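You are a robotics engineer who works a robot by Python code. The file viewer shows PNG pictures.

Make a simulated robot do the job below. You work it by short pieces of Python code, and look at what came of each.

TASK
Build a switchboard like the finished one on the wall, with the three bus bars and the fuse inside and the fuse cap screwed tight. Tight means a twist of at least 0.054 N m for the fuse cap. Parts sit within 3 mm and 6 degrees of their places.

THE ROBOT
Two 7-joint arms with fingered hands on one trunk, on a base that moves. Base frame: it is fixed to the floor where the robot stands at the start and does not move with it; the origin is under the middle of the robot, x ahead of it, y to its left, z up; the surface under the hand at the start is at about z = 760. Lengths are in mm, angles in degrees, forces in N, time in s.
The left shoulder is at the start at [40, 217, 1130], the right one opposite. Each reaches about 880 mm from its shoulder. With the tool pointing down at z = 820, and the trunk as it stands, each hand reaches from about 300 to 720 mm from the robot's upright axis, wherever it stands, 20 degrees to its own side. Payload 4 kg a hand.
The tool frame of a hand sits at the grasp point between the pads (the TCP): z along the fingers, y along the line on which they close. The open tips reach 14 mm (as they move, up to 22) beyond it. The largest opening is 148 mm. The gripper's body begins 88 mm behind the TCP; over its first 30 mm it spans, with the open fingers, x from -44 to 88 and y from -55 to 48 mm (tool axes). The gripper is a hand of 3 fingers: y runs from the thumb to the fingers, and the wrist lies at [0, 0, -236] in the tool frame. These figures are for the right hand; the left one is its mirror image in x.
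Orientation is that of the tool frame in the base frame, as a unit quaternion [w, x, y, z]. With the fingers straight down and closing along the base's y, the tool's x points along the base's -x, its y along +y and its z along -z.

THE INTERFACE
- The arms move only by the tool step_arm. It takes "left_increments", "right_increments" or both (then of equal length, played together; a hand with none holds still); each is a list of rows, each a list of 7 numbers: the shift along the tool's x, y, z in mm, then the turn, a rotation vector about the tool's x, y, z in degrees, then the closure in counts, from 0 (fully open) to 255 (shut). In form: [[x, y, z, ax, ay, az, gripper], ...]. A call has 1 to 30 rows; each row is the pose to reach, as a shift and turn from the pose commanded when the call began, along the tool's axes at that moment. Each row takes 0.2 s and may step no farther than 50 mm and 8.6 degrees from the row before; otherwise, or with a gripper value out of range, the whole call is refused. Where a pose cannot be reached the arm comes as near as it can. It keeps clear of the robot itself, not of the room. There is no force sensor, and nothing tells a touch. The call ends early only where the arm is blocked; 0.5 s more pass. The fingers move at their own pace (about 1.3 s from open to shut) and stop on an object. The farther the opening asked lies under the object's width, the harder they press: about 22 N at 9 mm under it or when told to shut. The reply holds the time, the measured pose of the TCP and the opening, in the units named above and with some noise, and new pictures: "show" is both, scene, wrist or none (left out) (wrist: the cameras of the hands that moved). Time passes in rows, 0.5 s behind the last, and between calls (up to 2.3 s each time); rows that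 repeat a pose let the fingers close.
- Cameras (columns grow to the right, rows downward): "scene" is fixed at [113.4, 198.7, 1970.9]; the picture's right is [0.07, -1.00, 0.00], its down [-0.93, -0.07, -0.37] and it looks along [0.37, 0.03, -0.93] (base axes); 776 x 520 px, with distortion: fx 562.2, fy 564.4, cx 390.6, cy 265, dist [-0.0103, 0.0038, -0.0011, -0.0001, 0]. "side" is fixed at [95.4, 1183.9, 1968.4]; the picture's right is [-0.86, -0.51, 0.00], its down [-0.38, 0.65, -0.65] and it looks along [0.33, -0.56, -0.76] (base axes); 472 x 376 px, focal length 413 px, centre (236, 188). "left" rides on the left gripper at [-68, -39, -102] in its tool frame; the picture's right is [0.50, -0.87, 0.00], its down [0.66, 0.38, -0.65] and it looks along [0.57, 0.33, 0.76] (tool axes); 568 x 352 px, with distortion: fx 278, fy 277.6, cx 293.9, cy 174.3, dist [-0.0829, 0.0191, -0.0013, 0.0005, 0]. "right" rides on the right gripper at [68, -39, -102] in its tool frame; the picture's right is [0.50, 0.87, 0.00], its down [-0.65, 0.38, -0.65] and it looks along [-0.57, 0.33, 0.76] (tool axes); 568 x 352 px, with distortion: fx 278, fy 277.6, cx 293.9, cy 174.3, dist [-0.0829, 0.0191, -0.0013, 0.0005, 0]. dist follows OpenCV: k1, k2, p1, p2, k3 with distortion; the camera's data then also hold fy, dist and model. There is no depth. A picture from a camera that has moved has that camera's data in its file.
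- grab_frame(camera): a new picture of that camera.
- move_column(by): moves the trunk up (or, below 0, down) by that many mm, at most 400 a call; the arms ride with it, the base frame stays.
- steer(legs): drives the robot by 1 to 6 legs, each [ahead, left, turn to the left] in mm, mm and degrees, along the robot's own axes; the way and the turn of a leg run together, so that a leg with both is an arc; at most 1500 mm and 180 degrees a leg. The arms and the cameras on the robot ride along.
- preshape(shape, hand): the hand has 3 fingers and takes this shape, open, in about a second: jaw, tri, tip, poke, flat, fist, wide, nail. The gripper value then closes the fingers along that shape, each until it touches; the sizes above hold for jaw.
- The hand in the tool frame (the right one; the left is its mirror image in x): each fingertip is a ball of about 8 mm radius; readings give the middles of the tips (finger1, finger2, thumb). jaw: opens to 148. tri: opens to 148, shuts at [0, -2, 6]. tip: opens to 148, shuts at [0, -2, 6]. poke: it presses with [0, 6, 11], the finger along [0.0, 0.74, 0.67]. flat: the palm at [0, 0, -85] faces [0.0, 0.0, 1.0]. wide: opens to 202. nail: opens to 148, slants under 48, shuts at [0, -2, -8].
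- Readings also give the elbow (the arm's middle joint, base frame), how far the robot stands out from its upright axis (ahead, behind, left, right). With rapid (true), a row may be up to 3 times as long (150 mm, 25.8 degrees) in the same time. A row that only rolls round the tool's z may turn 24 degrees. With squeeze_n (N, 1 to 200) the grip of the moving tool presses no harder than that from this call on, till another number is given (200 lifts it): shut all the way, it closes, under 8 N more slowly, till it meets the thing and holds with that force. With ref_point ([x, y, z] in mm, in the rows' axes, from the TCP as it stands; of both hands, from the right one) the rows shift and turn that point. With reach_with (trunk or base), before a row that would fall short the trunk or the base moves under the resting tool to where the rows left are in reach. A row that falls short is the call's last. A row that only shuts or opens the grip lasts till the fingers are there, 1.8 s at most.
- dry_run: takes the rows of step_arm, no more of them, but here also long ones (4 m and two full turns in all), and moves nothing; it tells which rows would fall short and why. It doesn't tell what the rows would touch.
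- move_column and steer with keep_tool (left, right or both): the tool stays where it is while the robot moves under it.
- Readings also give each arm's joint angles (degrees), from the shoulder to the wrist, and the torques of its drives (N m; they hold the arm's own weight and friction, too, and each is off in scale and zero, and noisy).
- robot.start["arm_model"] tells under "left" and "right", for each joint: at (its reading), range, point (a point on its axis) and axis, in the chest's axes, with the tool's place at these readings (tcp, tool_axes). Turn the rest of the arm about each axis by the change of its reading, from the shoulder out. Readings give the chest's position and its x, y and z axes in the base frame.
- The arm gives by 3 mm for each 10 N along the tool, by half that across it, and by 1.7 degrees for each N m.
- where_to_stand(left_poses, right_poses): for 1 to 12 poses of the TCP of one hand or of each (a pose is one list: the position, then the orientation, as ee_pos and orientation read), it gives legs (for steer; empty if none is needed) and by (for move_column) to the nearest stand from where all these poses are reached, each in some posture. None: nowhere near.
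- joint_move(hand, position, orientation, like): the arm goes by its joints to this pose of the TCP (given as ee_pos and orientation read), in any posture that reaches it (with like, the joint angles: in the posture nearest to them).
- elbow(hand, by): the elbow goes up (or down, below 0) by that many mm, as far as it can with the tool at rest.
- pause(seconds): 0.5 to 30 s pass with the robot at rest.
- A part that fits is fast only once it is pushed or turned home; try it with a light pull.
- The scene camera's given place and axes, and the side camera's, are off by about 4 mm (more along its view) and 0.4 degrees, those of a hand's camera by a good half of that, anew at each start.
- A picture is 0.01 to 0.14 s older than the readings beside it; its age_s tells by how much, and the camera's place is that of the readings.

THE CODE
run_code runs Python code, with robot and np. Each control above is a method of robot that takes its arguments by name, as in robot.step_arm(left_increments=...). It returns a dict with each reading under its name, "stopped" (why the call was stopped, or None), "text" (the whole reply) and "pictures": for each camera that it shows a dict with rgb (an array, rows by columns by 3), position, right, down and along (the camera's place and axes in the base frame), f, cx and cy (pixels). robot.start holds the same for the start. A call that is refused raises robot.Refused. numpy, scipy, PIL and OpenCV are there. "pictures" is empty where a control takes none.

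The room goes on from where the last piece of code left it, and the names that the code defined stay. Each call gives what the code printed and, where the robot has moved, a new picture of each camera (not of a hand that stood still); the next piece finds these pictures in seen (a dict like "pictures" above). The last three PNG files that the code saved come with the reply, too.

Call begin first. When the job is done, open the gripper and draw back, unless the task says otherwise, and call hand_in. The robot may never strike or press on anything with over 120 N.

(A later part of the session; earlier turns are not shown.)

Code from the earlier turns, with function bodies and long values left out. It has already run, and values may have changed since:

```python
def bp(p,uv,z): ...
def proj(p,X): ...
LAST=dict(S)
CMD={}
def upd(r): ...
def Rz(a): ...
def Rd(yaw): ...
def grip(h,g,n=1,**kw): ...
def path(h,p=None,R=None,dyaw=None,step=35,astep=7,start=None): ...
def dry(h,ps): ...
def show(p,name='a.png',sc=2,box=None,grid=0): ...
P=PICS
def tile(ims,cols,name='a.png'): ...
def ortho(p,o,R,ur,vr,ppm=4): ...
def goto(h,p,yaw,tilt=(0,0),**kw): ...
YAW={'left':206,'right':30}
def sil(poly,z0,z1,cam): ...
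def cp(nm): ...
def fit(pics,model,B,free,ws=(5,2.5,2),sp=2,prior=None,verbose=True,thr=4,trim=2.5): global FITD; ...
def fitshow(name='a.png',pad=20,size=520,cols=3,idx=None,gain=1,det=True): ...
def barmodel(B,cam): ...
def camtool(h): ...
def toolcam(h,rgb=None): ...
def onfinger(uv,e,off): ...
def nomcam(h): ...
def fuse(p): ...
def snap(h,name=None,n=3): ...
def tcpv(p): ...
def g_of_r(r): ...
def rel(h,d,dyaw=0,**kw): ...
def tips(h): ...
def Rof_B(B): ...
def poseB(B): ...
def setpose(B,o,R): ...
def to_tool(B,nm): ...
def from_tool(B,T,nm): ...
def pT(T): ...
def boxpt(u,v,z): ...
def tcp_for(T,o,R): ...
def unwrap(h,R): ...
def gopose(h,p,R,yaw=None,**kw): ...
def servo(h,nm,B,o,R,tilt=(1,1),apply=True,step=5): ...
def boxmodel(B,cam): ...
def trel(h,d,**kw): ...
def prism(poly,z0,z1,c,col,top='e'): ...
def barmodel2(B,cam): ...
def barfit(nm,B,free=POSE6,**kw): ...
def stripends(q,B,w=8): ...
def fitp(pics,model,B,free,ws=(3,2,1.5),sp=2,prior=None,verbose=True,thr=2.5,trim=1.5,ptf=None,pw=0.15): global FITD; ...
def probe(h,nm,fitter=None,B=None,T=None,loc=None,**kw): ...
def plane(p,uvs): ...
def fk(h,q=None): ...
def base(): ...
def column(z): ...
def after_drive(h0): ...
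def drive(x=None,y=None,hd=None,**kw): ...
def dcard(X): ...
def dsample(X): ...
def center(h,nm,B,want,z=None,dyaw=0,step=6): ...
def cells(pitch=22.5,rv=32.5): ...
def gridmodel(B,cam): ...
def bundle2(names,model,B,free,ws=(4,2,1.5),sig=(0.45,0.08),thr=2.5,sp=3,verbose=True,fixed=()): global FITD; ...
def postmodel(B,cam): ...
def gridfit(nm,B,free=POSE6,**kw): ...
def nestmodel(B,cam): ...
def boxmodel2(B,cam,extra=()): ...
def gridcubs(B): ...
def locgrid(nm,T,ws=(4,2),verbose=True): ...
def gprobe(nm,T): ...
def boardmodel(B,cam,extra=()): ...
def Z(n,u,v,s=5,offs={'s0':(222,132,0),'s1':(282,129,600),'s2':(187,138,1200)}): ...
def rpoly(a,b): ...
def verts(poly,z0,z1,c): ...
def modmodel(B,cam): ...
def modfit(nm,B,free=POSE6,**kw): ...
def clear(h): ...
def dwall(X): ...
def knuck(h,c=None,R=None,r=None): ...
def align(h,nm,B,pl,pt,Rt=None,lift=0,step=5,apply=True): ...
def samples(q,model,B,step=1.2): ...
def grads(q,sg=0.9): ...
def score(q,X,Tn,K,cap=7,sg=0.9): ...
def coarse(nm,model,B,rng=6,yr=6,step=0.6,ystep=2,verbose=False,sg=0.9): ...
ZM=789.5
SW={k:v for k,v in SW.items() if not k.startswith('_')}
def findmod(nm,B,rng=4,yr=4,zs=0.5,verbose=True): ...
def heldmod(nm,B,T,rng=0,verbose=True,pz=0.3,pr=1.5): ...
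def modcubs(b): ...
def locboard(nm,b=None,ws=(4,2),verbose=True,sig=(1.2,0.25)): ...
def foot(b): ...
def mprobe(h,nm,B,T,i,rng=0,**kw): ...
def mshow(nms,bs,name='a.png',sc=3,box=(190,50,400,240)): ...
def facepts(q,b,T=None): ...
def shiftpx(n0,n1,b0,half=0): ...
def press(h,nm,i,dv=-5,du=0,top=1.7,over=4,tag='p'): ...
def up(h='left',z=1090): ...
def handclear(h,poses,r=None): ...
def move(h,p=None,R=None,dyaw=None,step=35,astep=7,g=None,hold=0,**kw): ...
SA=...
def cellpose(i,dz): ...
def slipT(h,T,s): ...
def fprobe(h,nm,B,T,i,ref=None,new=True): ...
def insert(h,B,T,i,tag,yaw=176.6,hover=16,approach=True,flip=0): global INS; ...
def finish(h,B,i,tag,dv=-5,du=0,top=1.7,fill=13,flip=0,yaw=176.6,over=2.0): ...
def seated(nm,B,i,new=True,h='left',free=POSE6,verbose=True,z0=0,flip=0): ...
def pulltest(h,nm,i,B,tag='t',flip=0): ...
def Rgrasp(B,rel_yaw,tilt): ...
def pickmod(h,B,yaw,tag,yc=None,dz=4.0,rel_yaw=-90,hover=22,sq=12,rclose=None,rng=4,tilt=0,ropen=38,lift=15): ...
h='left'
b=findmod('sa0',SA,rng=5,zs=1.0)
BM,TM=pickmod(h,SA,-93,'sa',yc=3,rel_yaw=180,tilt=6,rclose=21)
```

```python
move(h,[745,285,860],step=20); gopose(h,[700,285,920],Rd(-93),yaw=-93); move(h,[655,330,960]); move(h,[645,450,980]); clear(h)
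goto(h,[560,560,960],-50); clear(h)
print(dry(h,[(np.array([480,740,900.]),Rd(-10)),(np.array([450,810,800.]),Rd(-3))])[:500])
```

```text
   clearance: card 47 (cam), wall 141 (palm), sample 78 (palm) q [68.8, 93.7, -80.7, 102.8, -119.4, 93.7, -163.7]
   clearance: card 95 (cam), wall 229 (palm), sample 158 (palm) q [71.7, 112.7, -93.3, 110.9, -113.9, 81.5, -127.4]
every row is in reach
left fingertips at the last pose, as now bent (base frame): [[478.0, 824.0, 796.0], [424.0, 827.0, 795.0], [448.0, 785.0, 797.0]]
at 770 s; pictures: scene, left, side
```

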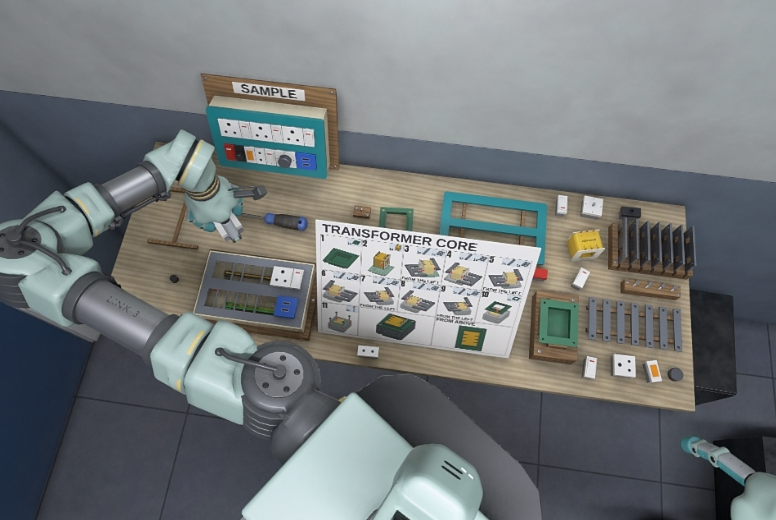

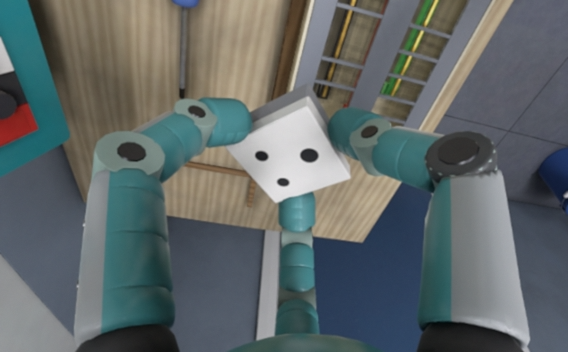

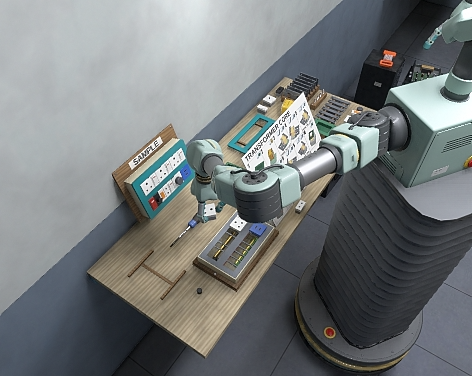

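```python
def putmod(h,B,T,x,y,myaw,yaw,tag,z=789.0,ropen=38,up=40):
    o=np.array([x,y,z]); pt,Rt=tcp_for(T,o,Rz(myaw))
    gopose(h,pt+[0,0,40],Rt,yaw=yaw); gopose(h,pt+[0,0,7],Rt,step=12); clear(h)
    snap(h,tag+'p'); b,T=heldmod(tag+'p',B,T,rng=1.5,verbose=False); print('   held at',np.round(poseB(b)[0],1),'rx %.1f ry %.1f'%(b['rx'],b['ry']))
    servo(h,tag+'p',b,o+[0,0,2],Rz(myaw)); rel(h,[0,0,-2],step=1.5)
    grip(h,g_of_r(ropen),3); rel(h,[0,0,20],step=7); snap(h,tag+'q')
    b=findmod(tag+'q',dict(B,x=x,y=y,yaw=myaw),rng=4,zs=0.8); fitshow(size=300); rel(h,[0,0,up],step=15); return b
goto(h,[480,740,920],-10); clear(h)
SA=putmod(h,BM,TM,450,805,177,-3,'sa')
```

```text
clearance: card 296 (cam), wall 287 (cam), sample 208 (cam) q [83.3, 127.5, -113.2, 91.9, -106.8, 72.5, -119.5]
   clearance: card 351 (cam), wall 319 (cam), sample 218 (cam) q [102.9, 126.9, -139.0, 75.7, -112.5, 57.6, -113.7]
   held at [449.7 806.5 796.6] rx -0.7 ry -0.0
   servo: err (box axes) [-1.47 -0.39  5.57] rot to go [0.69 0.03 0.06]
fit n [451] med [0.28] x=450.94(0.06) y=806.50(0.05) yaw=176.76(0.08) z=788.50(0.11)
at 781 s; pictures: scene, left, side, a.png
```

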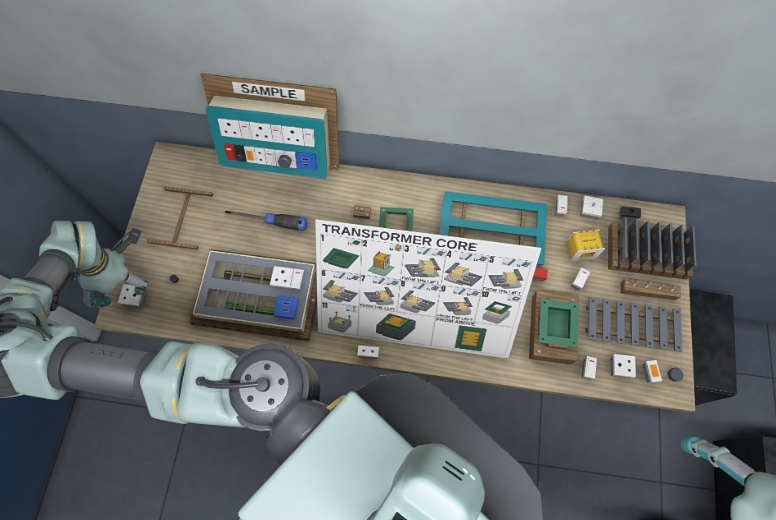

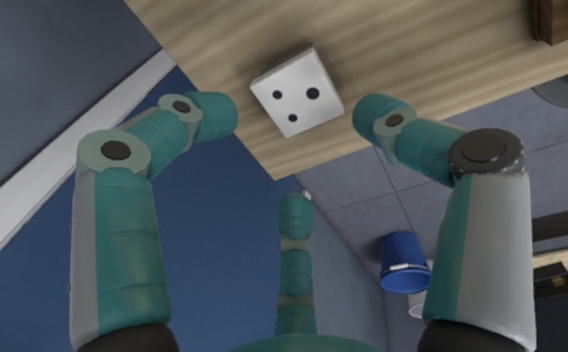

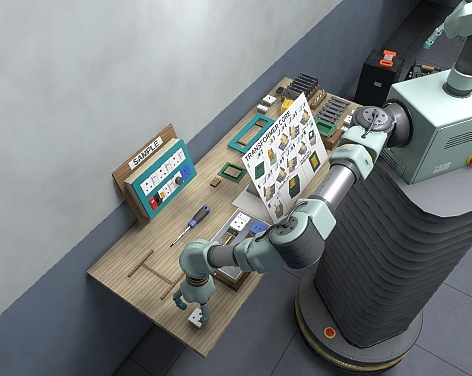

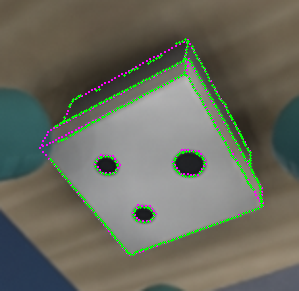

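```python
goto(h,[480,720,980],10); goto(h,[520,520,1100],30); clear(h)
print(LAST['left_elbow'] if 'left_elbow' in LAST else [k for k in LAST])
print({k:LAST[k] for k in LAST if 'elbow' in k or 'stands' in k or 'out' in k})
```

```text
clearance: card 169 (palm), wall 221 (cam), sample 208 (cam) q [68.1, 119.5, -66.9, 123.9, -112.4, 105.6, -49.2]
[299.1, 694.7, 1346.6]
{'left_elbow': [299.1, 694.7, 1346.6], 'right_elbow': [-107.8, -338.3, 1384.6], 'stands out': [351.0, 276.0, 623.0, 585.0], "left joints allow a turn about the tool's z of": [120.0, -250.0], "right joints allow a turn about the tool's z of": [100.0, -260.0]}
at 784 s; pictures: scene, left, side
```

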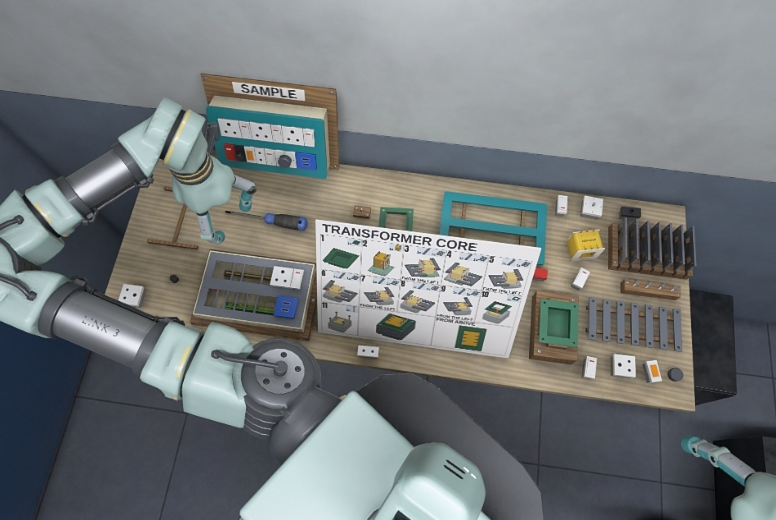

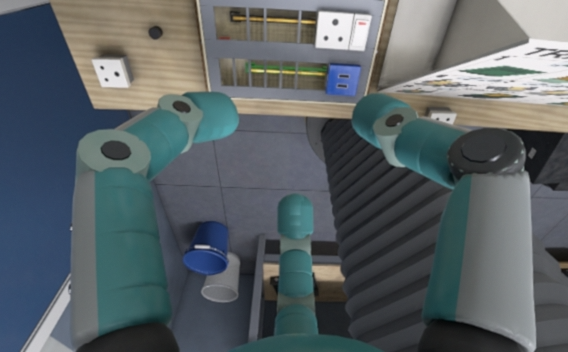

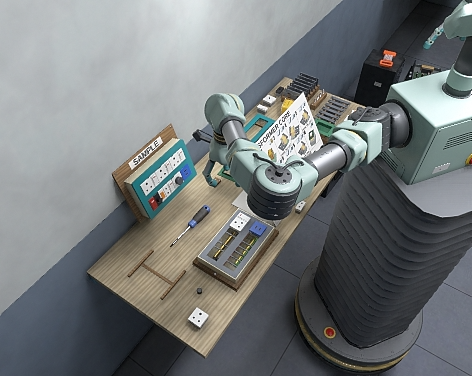

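```python
rel('right',[0,0,0],dyaw=-95); snap('right','rr0',n=1); rel('right',[0,0,0],dyaw=95)
p=P['rr0']; print(p['position'],p['along'])
show(p,'a.png',2.5)
```

```text
[  81.79 -120.81 1362.88] [ 0.19 -0.63 -0.76]
at 792 s; pictures: scene, side, a.png
```

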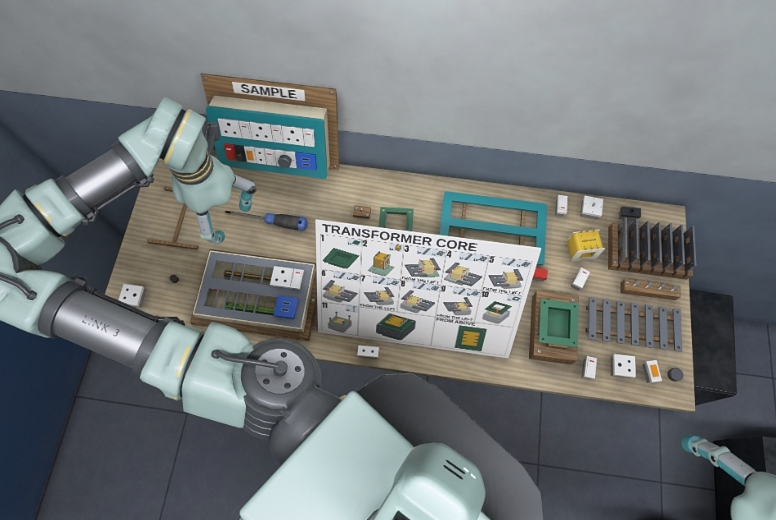

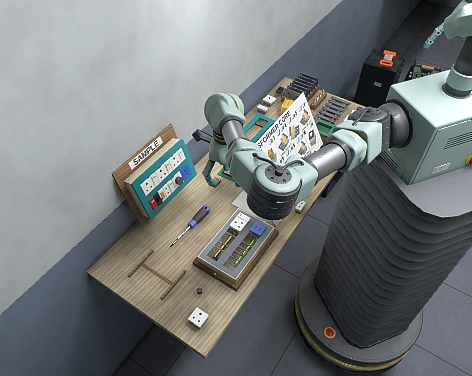

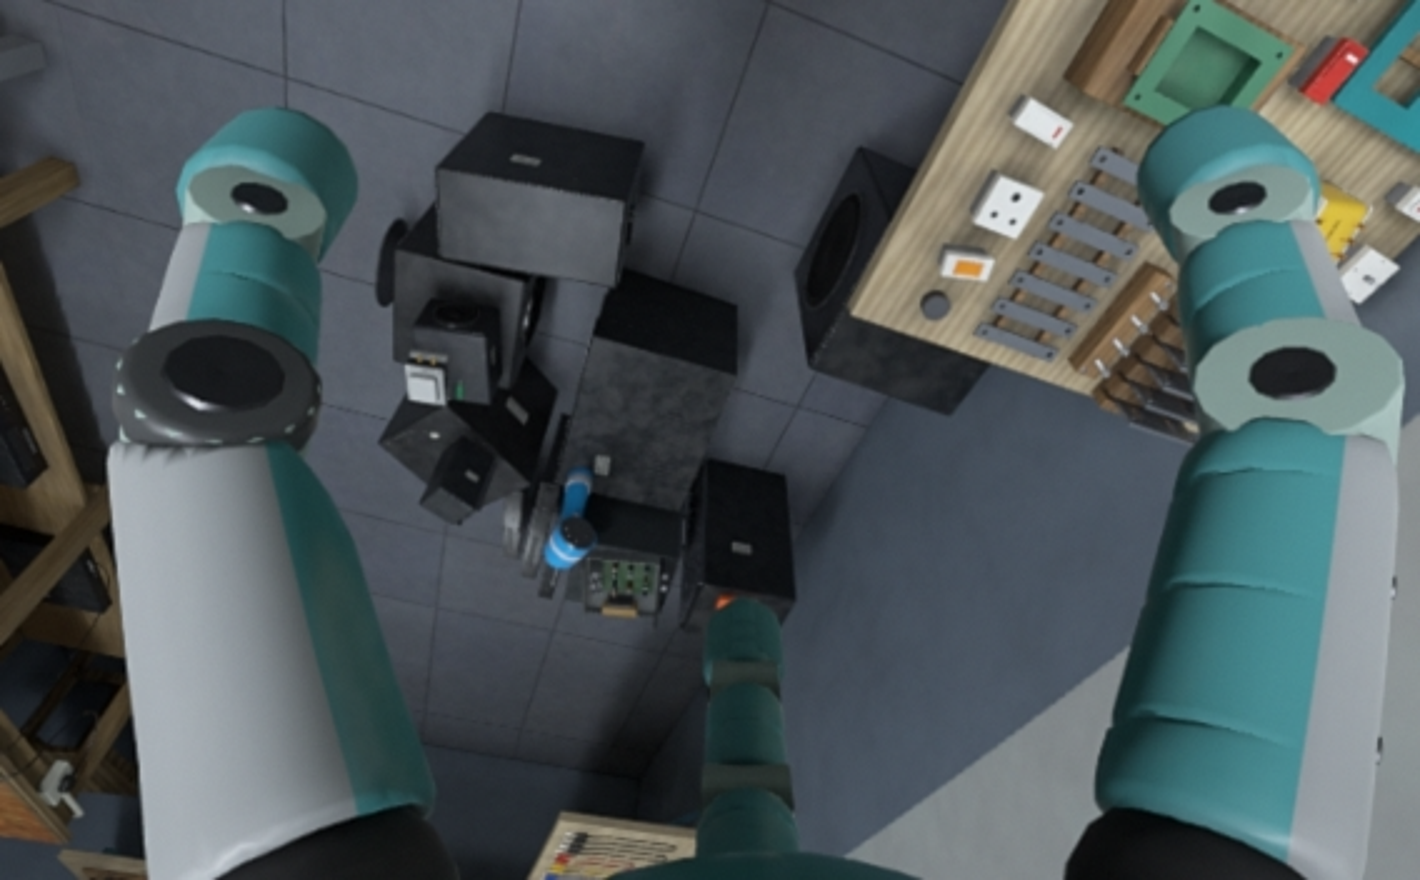

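```python
for n,uv in dict(b1L=(492,113),b1R=(645,140),sp=(862,148),spL=(797,270),b2=(738,307),wallfoot=(540,770)).items(): print(n,bp(p,np.array(uv)/2.5,0))
print('table corner',bp(p,np.array((851,315))/2.5,763))
```

```text
b1L [-242.19 -606.84    0.  ]
b1R [  46.62 -577.97    0.  ]
sp [ 451.17 -472.94    0.  ]
spL [ 419.46 -755.53    0.  ]
b2 [ 323.96 -879.44    0.  ]
wallfoot [  148.49 -3469.3      0.  ]
table corner [ 298.9  -431.22  763.  ]
at 792 s; pictures: none, as the robot has not moved
```

```python
drive(10,-130,None); clear(h); print(CMD[h][0],YAW[h])
goto(h,[520,-120,1090],-20); clear(h)
goto(h,[520,-200,960],-20); clear(h); snap(h,'r0')
show('left','a.png',2.5) if 'r0' not in P else show(P['r0'],'a.png',2.5)
```

```text
base [   7.  -129.4  -38.4] edge gap 302.5176
   clearance: card 113 (palm), wall 229 (cam), sample 280 (cam) q [68.0, 119.5, -66.9, 123.8, -112.4, 105.6, -49.3]
[ 490.1  188.  1100.6] 29.796474029860025
   clearance: card 114 (palm), wall 206 (cam), sample 298 (elbow) q [73.8, 63.0, -58.6, 122.4, -140.1, 138.6, -67.0]
   clearance: card 53 (elbow), wall 200 (cam), sample 315 (elbow) q [61.7, 50.1, -65.9, 113.3, -147.9, 121.8, -55.6]
at 800 s; pictures: scene, right, left, side, a.png
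```

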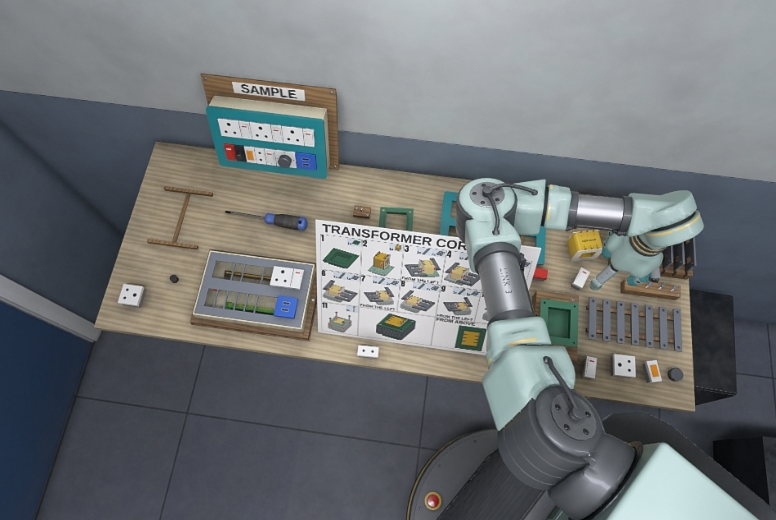

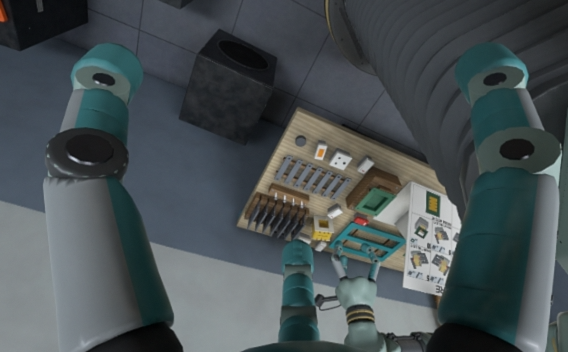

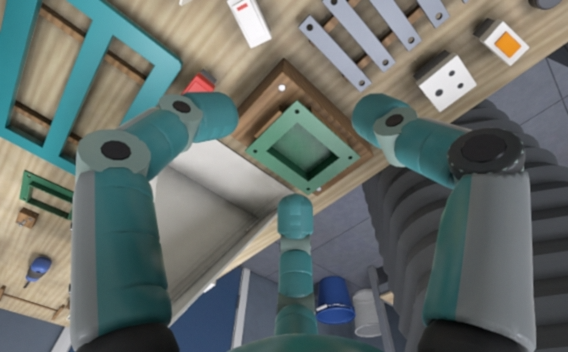

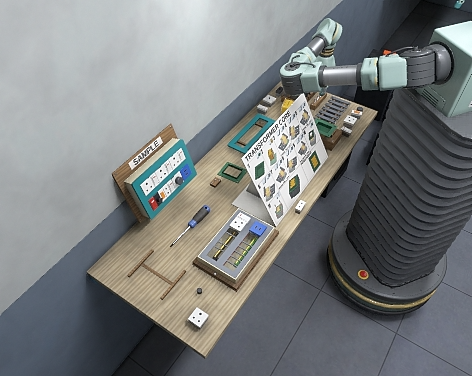

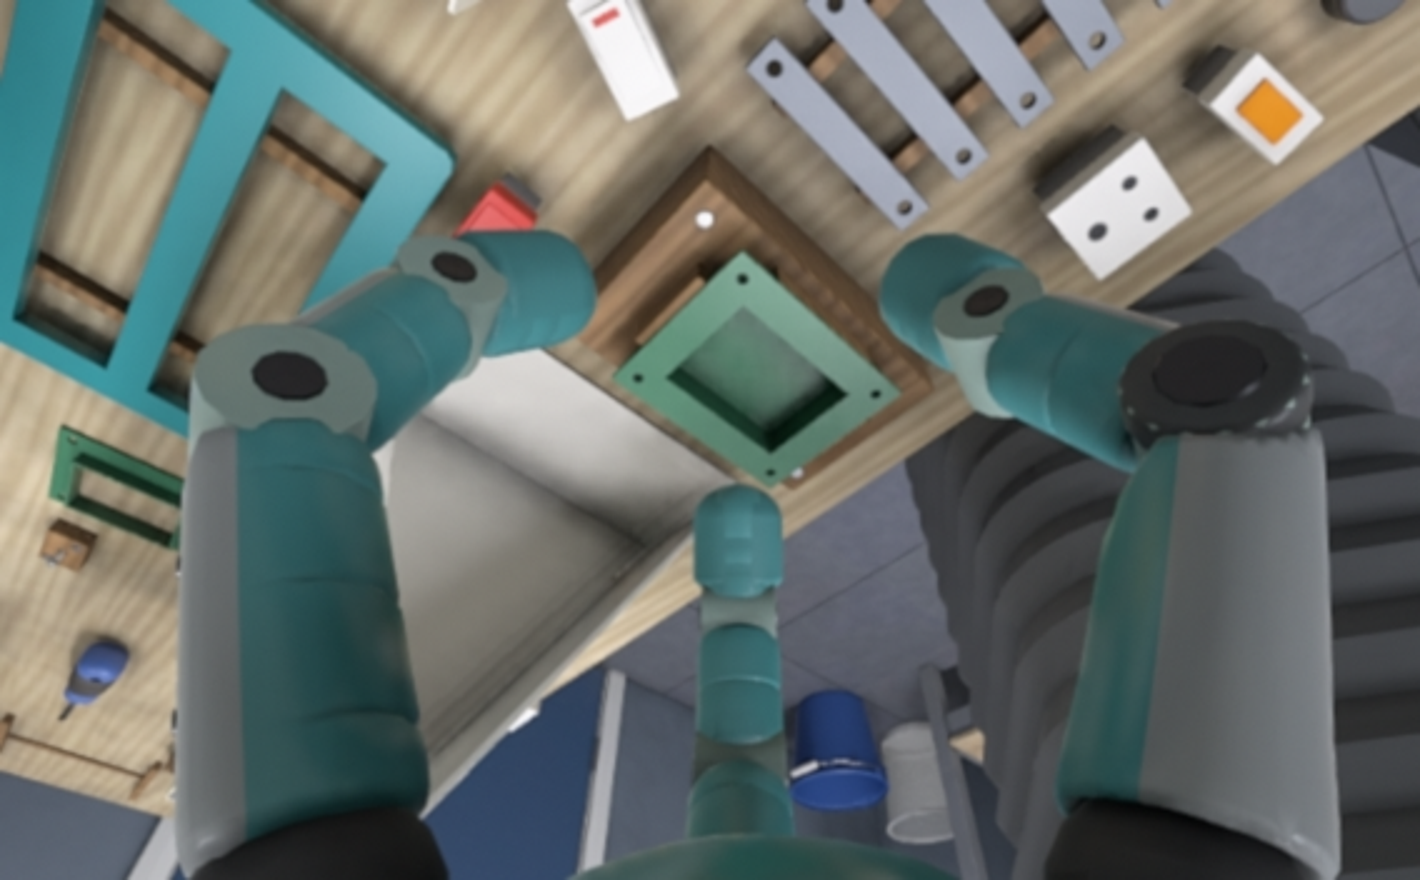

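```python
print(LAST['left_elbow'],LAST['chest position'])
upd(robot.elbow(hand='left',by=90)); print(LAST['left_elbow']); clear(h)
goto(h,[560,-190,950],150); clear(h); snap(h,'r1')
goto(h,[660,-220,930],170); clear(h); snap(h,'r2')
tile([show(P['r1'],None,1.75),show(P['r2'],None,1.75)],2)
```

```text
[515.3, 80.8, 1166.0] [12.7, -135.6, 1275.0]
[536.9, 78.5, 1250.2]
   clearance: card 108 (palm), wall 196 (elbow), sample 335 (elbow) q [85.9, 52.2, -99.0, 113.5, -126.4, 95.6, -38.6]
   clearance: card 61 (cam), wall 186 (palm), sample 308 (elbow) q [64.8, 52.3, -69.7, 105.8, -142.7, 115.2, 110.2]
   clearance: card 56 (elbow), wall 83 (palm), sample 347 (elbow) q [66.8, 42.9, -67.9, 76.4, -144.2, 111.6, 111.8]
at 809 s; pictures: scene, left, side, a.png
```

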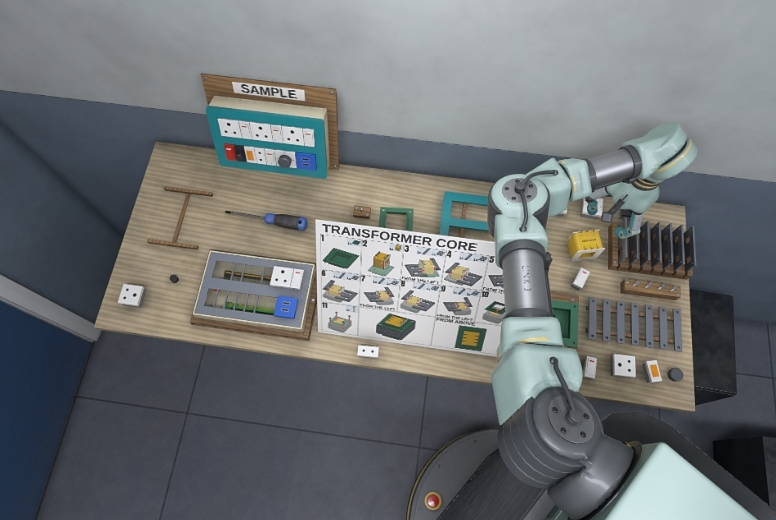

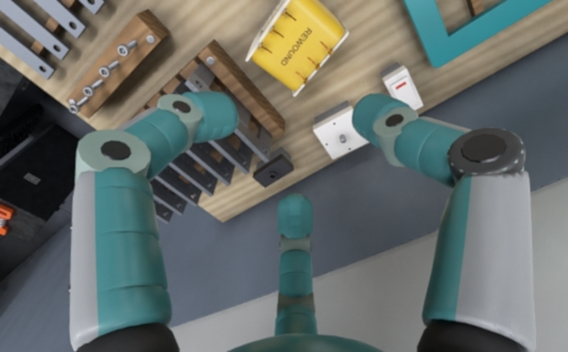

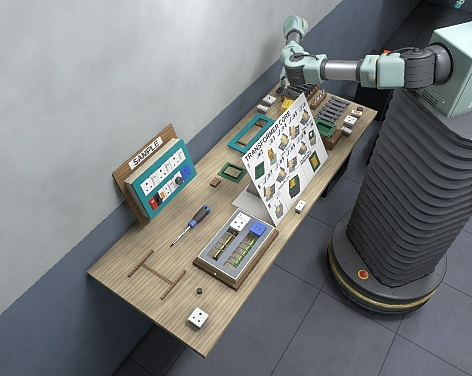

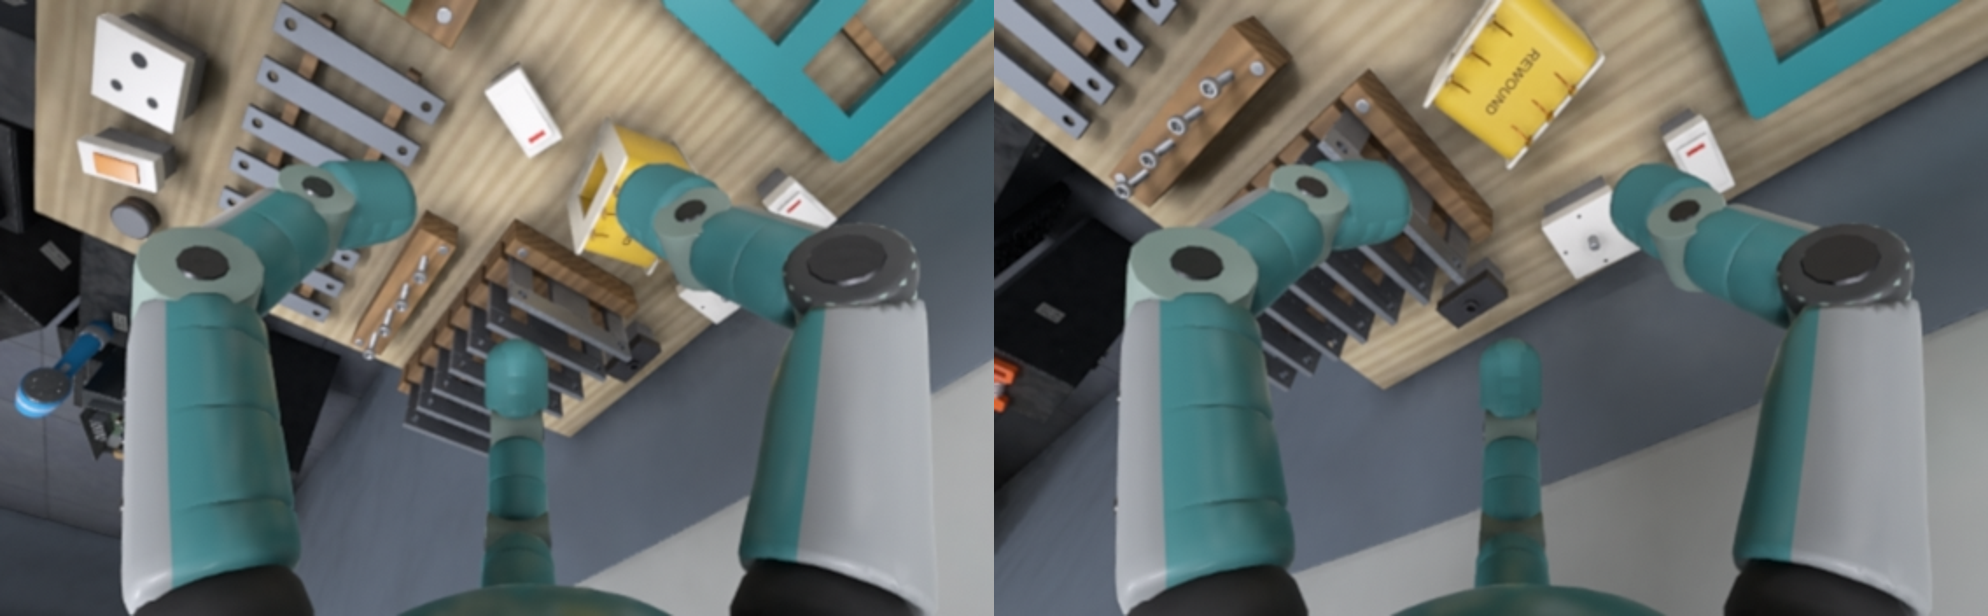

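```python
rel(h,[0,0,30]); column(1330); clear(h)
goto(h,[700,-230,920],175); clear(h); snap(h,'r3')
goto(h,[700,-160,900],178); clear(h); snap(h,'r4')
goto(h,[690,-230,930],90); clear(h); snap(h,'r5')
goto(h,[690,-250,930],-60); clear(h); snap(h,'r6')
tile([show(P[n],None,1.7) for n in ('r3','r4','r5','r6')],2)
```

```text
clearance: card 131 (elbow), wall 84 (palm), sample 369 (elbow) q [70.3, 43.7, -69.1, 77.9, -143.6, 114.9, 111.2]
   clearance: card 87 (elbow), wall 41 (palm), sample 403 (elbow) q [63.8, 34.0, -66.1, 53.2, -143.0, 100.4, 107.7]
   clearance: card 75 (elbow), wall 47 (palm), sample 350 (elbow) q [57.5, 43.3, -63.5, 62.2, -141.4, 97.8, 111.1]
   clearance: card 113 (elbow), wall 46 (cam), sample 394 (elbow) q [69.5, 37.5, -80.3, 59.2, -130.8, 94.8, 30.9]
   clearance: card 144 (elbow), wall 51 (palm), sample 424 (elbow) q [77.8, 34.2, -98.7, 55.4, -113.8, 84.6, -114.7]
at 824 s; pictures: scene, right, left, side, a.png
```

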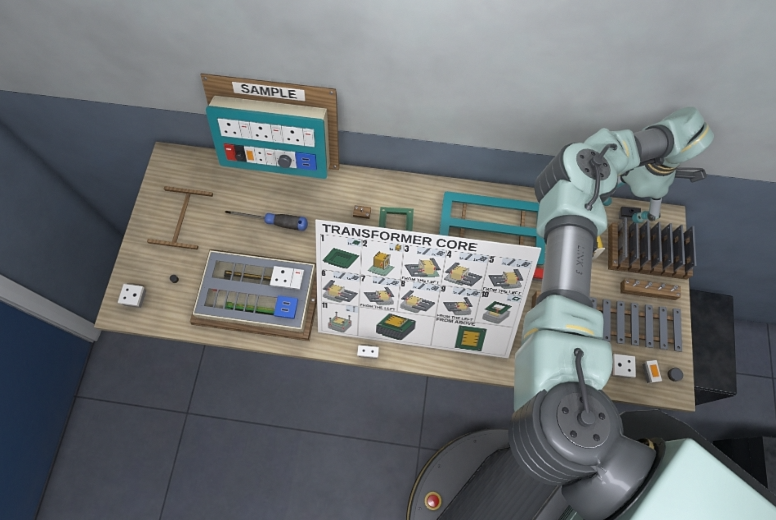

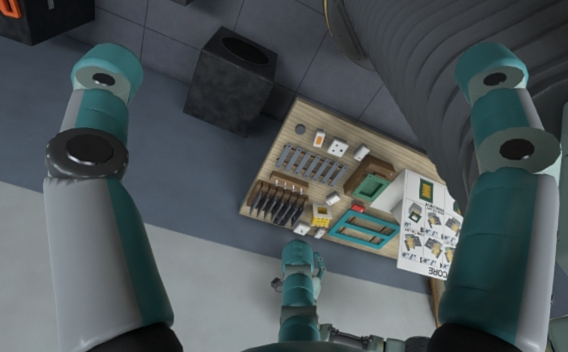

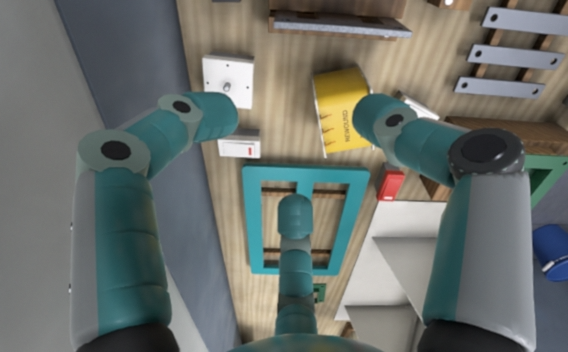

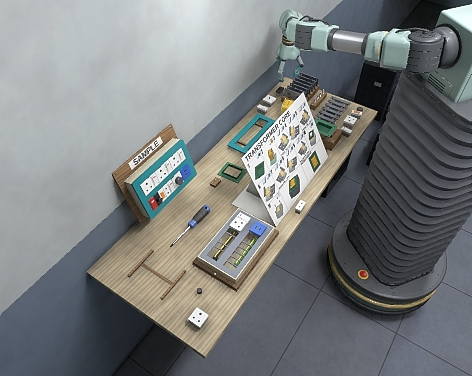

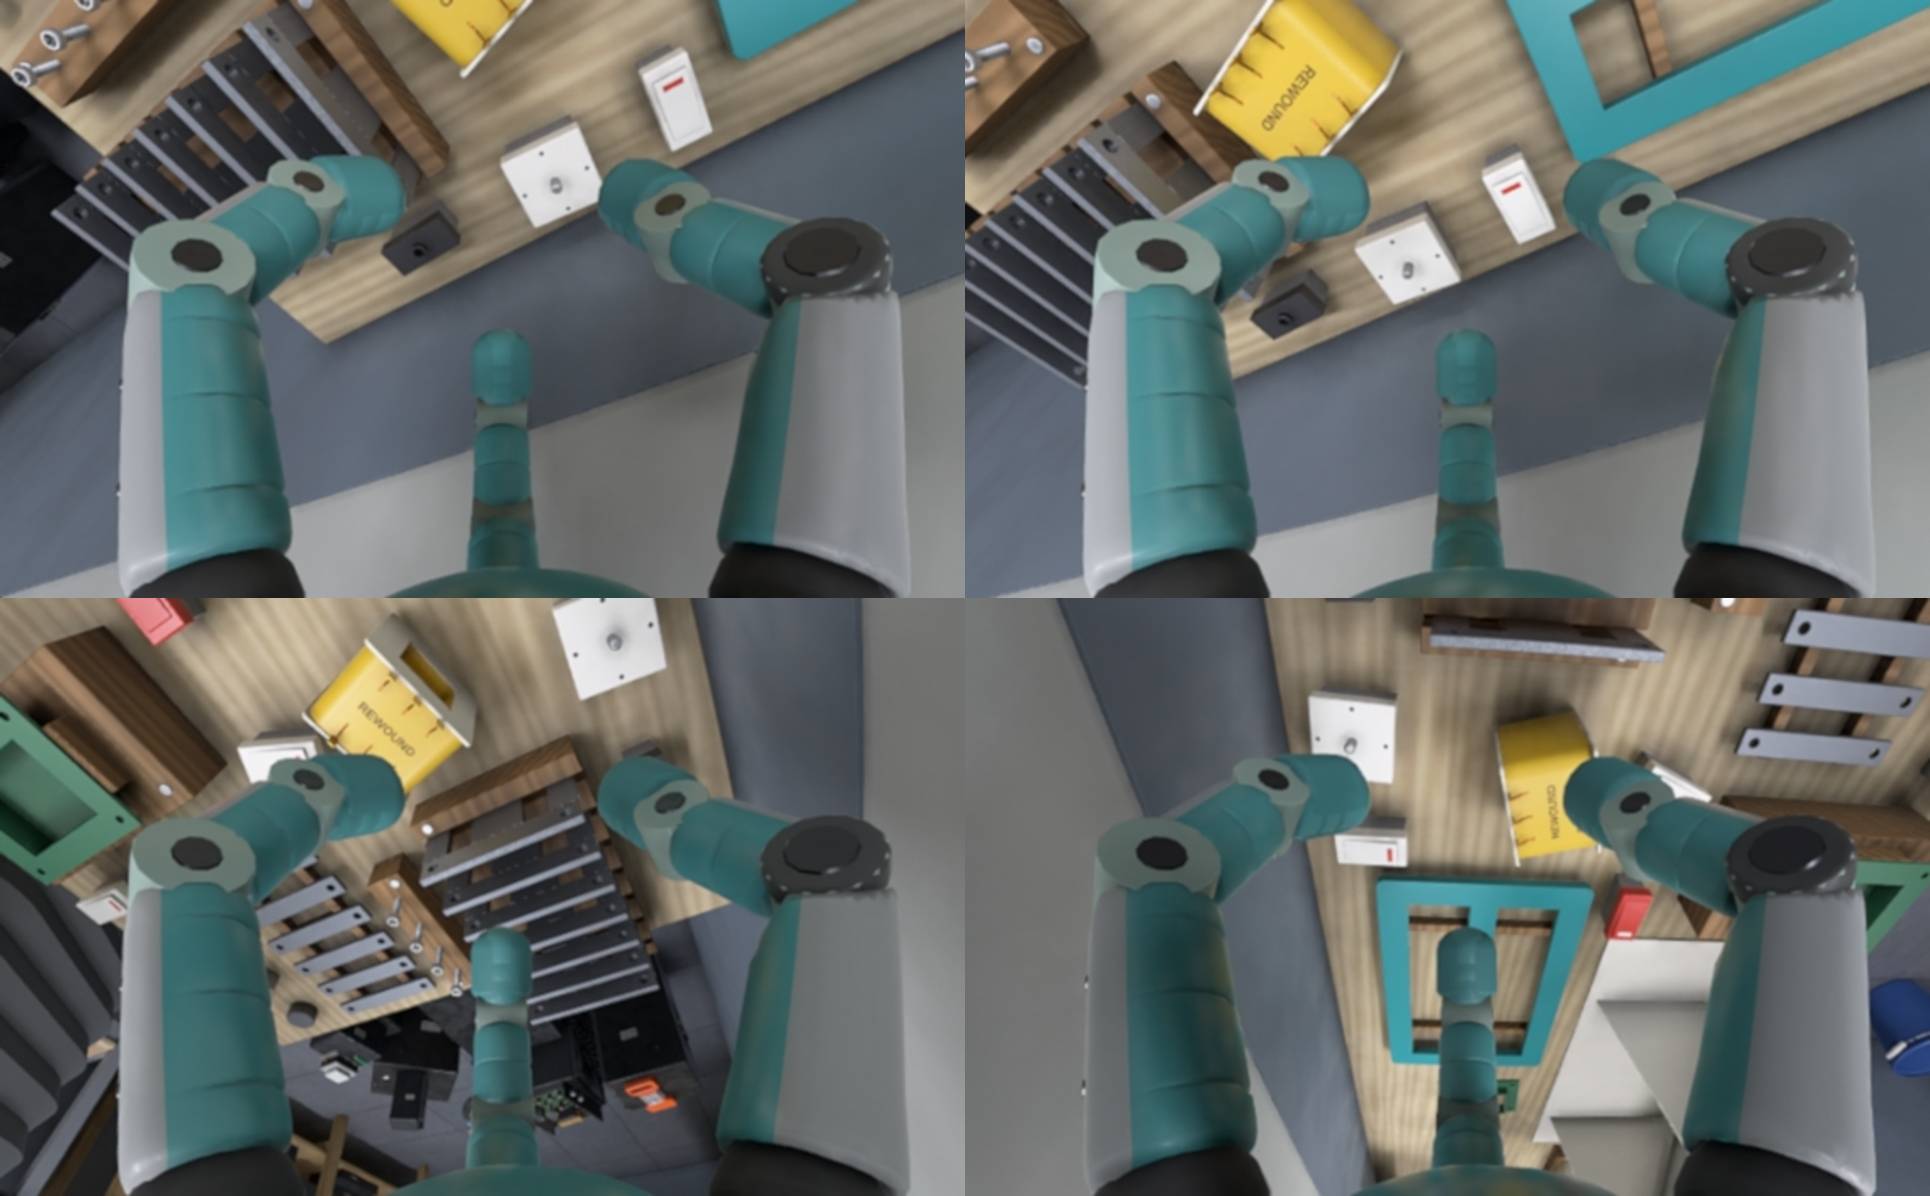

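```python
print(len(P)); 
# rank stored pictures by how near they are to the sample's regulator
Xs=np.array([745,455,900.]); L=[]
for n,p in P.items():
    try:
        d=Xs-np.array(p['position']); z=d@np.array(p['along'])
        if z<50: continue
        uv=proj(p,Xs)
        if 30<uv[0]<p['rgb'].shape[1]-30 and 30<uv[1]<p['rgb'].shape[0]-30: L.append((round(np.linalg.norm(d)),n,np.round(uv),np.round(d/np.linalg.norm(d),2)))
    except Exception as e: pass
L.sort(key=lambda t:t[0]); 
for l in L[:25]: print(l)
print(list(P)[:40])
```

```text
183
(286, 'S1', array([232., 125.]), array([ 0.79, -0.27, -0.55]))
(416, 'C0', array([246., 310.]), array([ 0.9 , -0.22, -0.38]))
(463, 'L2', array([255., 319.]), array([ 0.92, -0.19, -0.35]))
(471, 'v1', array([455., 200.]), array([ 0.75, -0.28, -0.6 ]))
(508, 'L1', array([261., 261.]), array([ 0.84, -0.17, -0.52]))
(1269, 'sc2', array([296., 168.]), array([ 0.5 ,  0.2 , -0.84]))
(1269, 'scene_w', array([296., 168.]), array([ 0.5 ,  0.2 , -0.84]))
(1447, 'sd2', array([181., 180.]), array([ 0.45, -0.5 , -0.74]))
(1447, 'sd3', array([181., 180.]), array([ 0.45, -0.5 , -0.74]))
(1447, 'side_w', array([181., 180.]), array([ 0.45, -0.5 , -0.74]))
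['jaw', 'tri', 'tip', 'nail', 'L1', 'L2', 'L3', 'L4', 'L5', 'S1', 'G1', 'G2', 'C0', 'C1', 'C2', 'C3', 'C4', 'C5', 'C6', 'C7', 'C8', 'C9', 'C10', 'g1', 'g2', 'g3', 'g4', 'g5', 'g6', 'g7', 'g8', 'g90', 'g91', 'g92', 'g93', 'g100', 'g101', 'g102', 'g103', 'g11']
at 824 s; pictures: none, as the robot has not moved
```

```python
tile([show(P['S1'],None,2),show(P['r3'],None,7,(285,55,375,145)),show(P['r5'],None,7,(315,0,405,70)),show(P['r3'],None,7,(205,100,295,180))],2)
show(P['S1'],'b.png',8,(190,80,400,200))
```

```text
at 824 s; pictures: b.png
```

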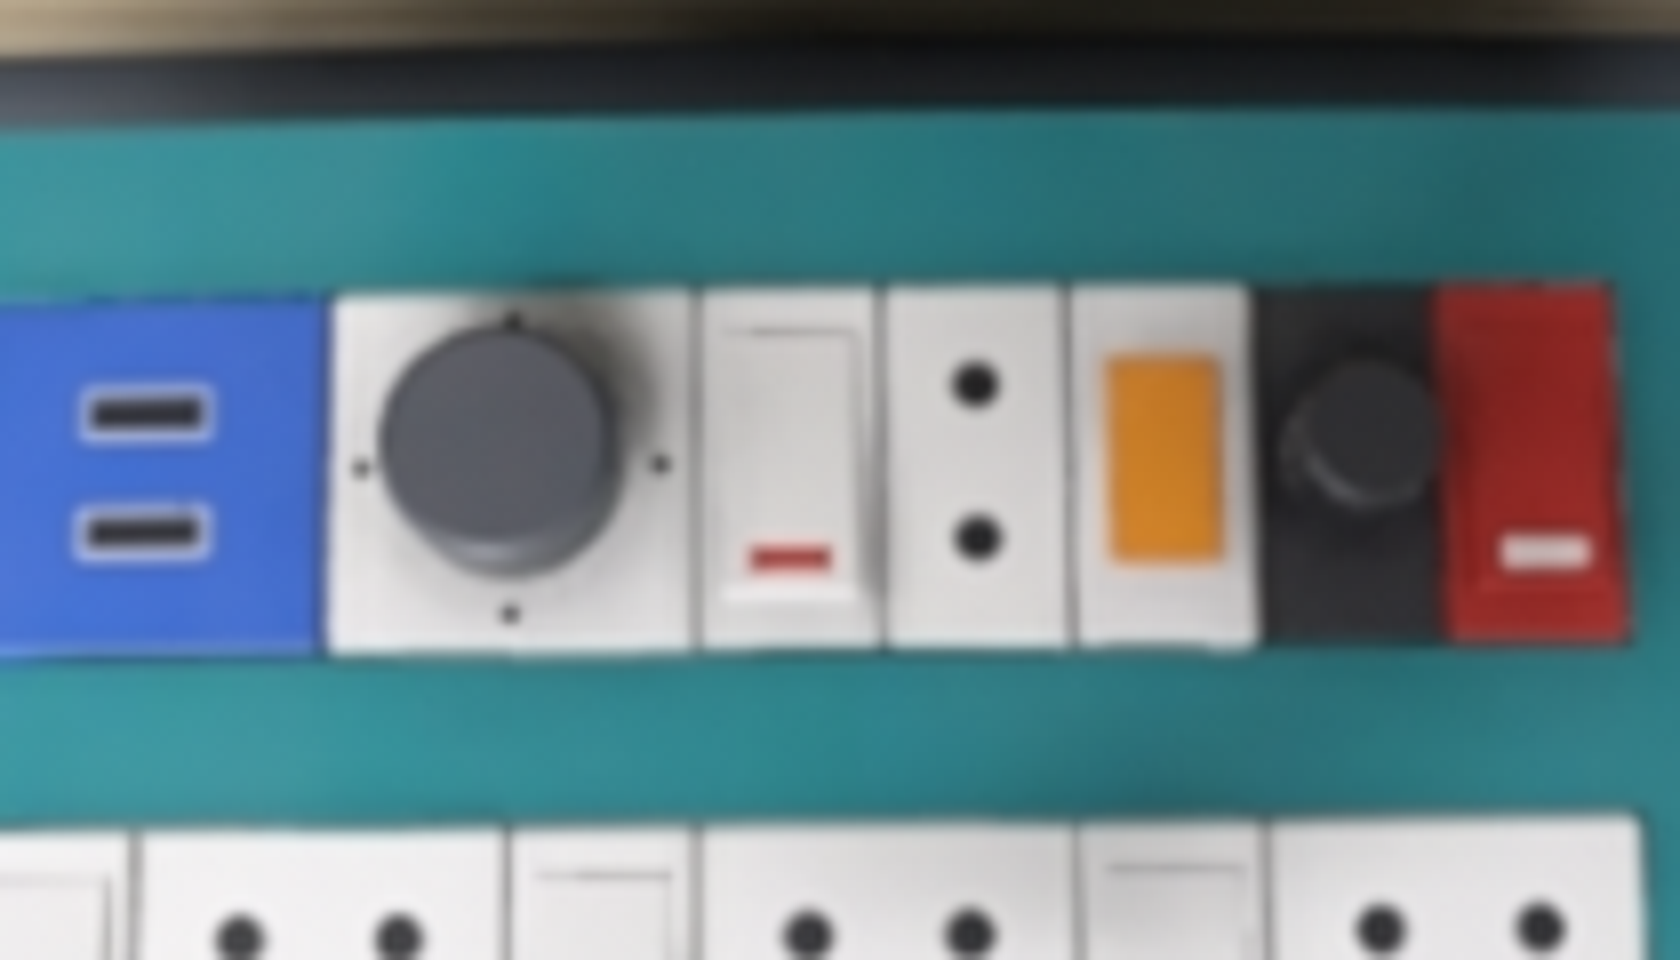

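View /tmp/a.png

```text
The path /tmp/a.png does not exist. Please provide a valid path.
```

```python
tile([show(P['r3'],None,7,(285,55,375,145)),show(P['r4'],None,7,(215,105,305,195)),show(P['r5'],None,7,(315,0,405,90)),show(P['r6'],None,7,(185,40,275,130)),show(P['r3'],None,7,(205,100,295,190)),show(P['r4'],None,7,(150,140,240,230))],3)
```

```text
at 824 s; pictures: a.png
```

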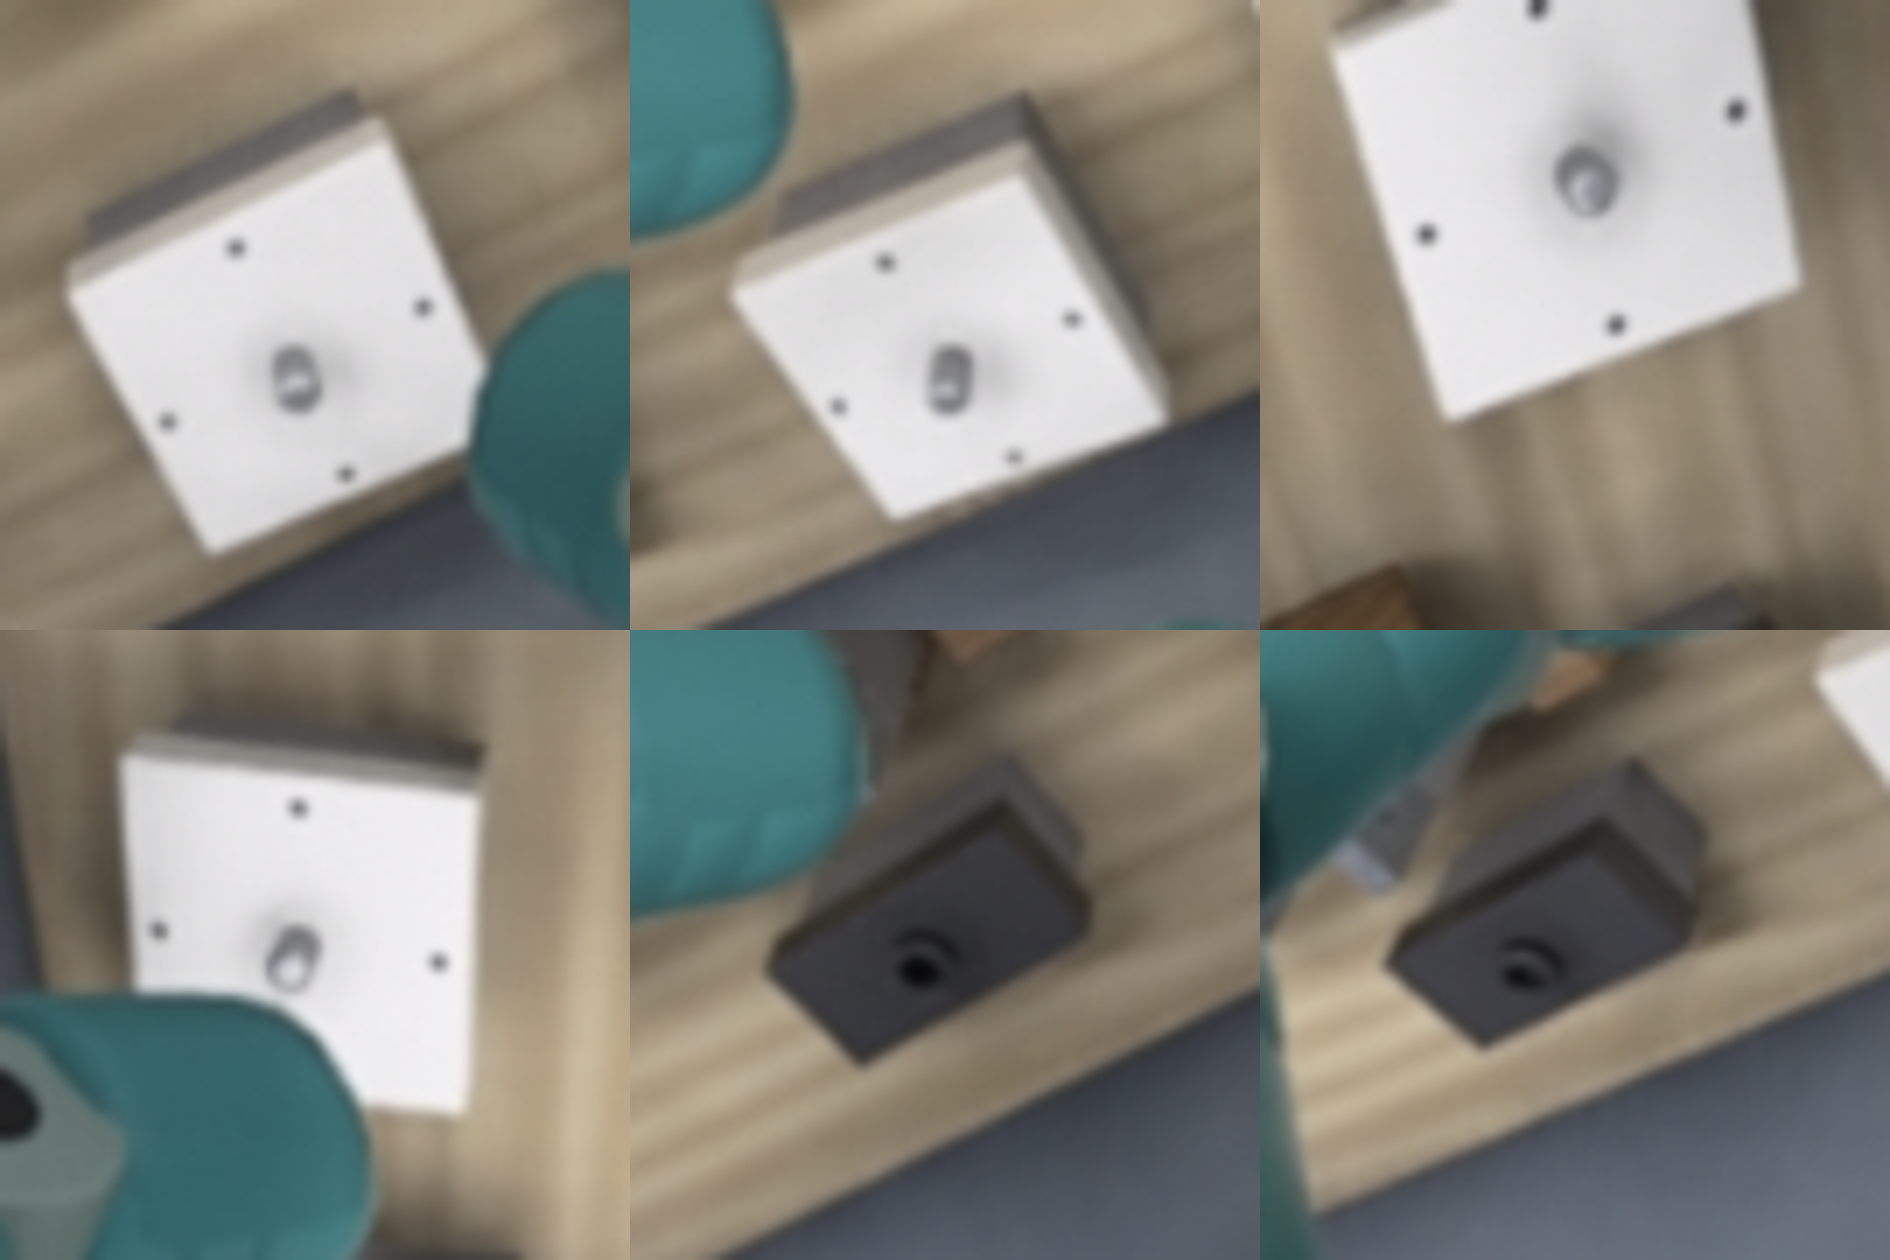

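```python
def init(nm,uvs,sc,off=(0,0)):
    X=bp(cp(nm),(np.array(uvs,float)-off)/sc,ZM); c=X.mean(0); d=X[1]-X[0]; return c,np.degrees(np.arctan2(d[1],d[0])),X
print(init('r3',[(640,65),(683,48),(712,131),(670,150)],1.7)[:2])
print(init('r3',np.array([(68,293),(385,135),(505,415),(212,553)])/7+(285,55),1)[:2])
print(init('r3',np.array([(768,968),(1003,832),(1090,925),(863,1066)])/7-(90,90)+(205,100),1)[:2])
print(init('r1',[(487,92),(520,70),(562,140),(528,158)],1.75)[:2])
W3=dict(SW,x=763,y=-150,yaw=87)
```

```text
(array([ 746.98, -158.49,  789.5 ]), np.float64(77.95857256690341))
(array([ 750.05, -229.53,  789.5 ]), np.float64(83.43139075029531))
(array([ 742.09, -318.39,  789.5 ]), np.float64(87.1783289813624))
(array([ 569.45, -194.95,  789.5 ]), np.float64(62.6684816554301))
at 824 s; pictures: none, as the robot has not moved
```

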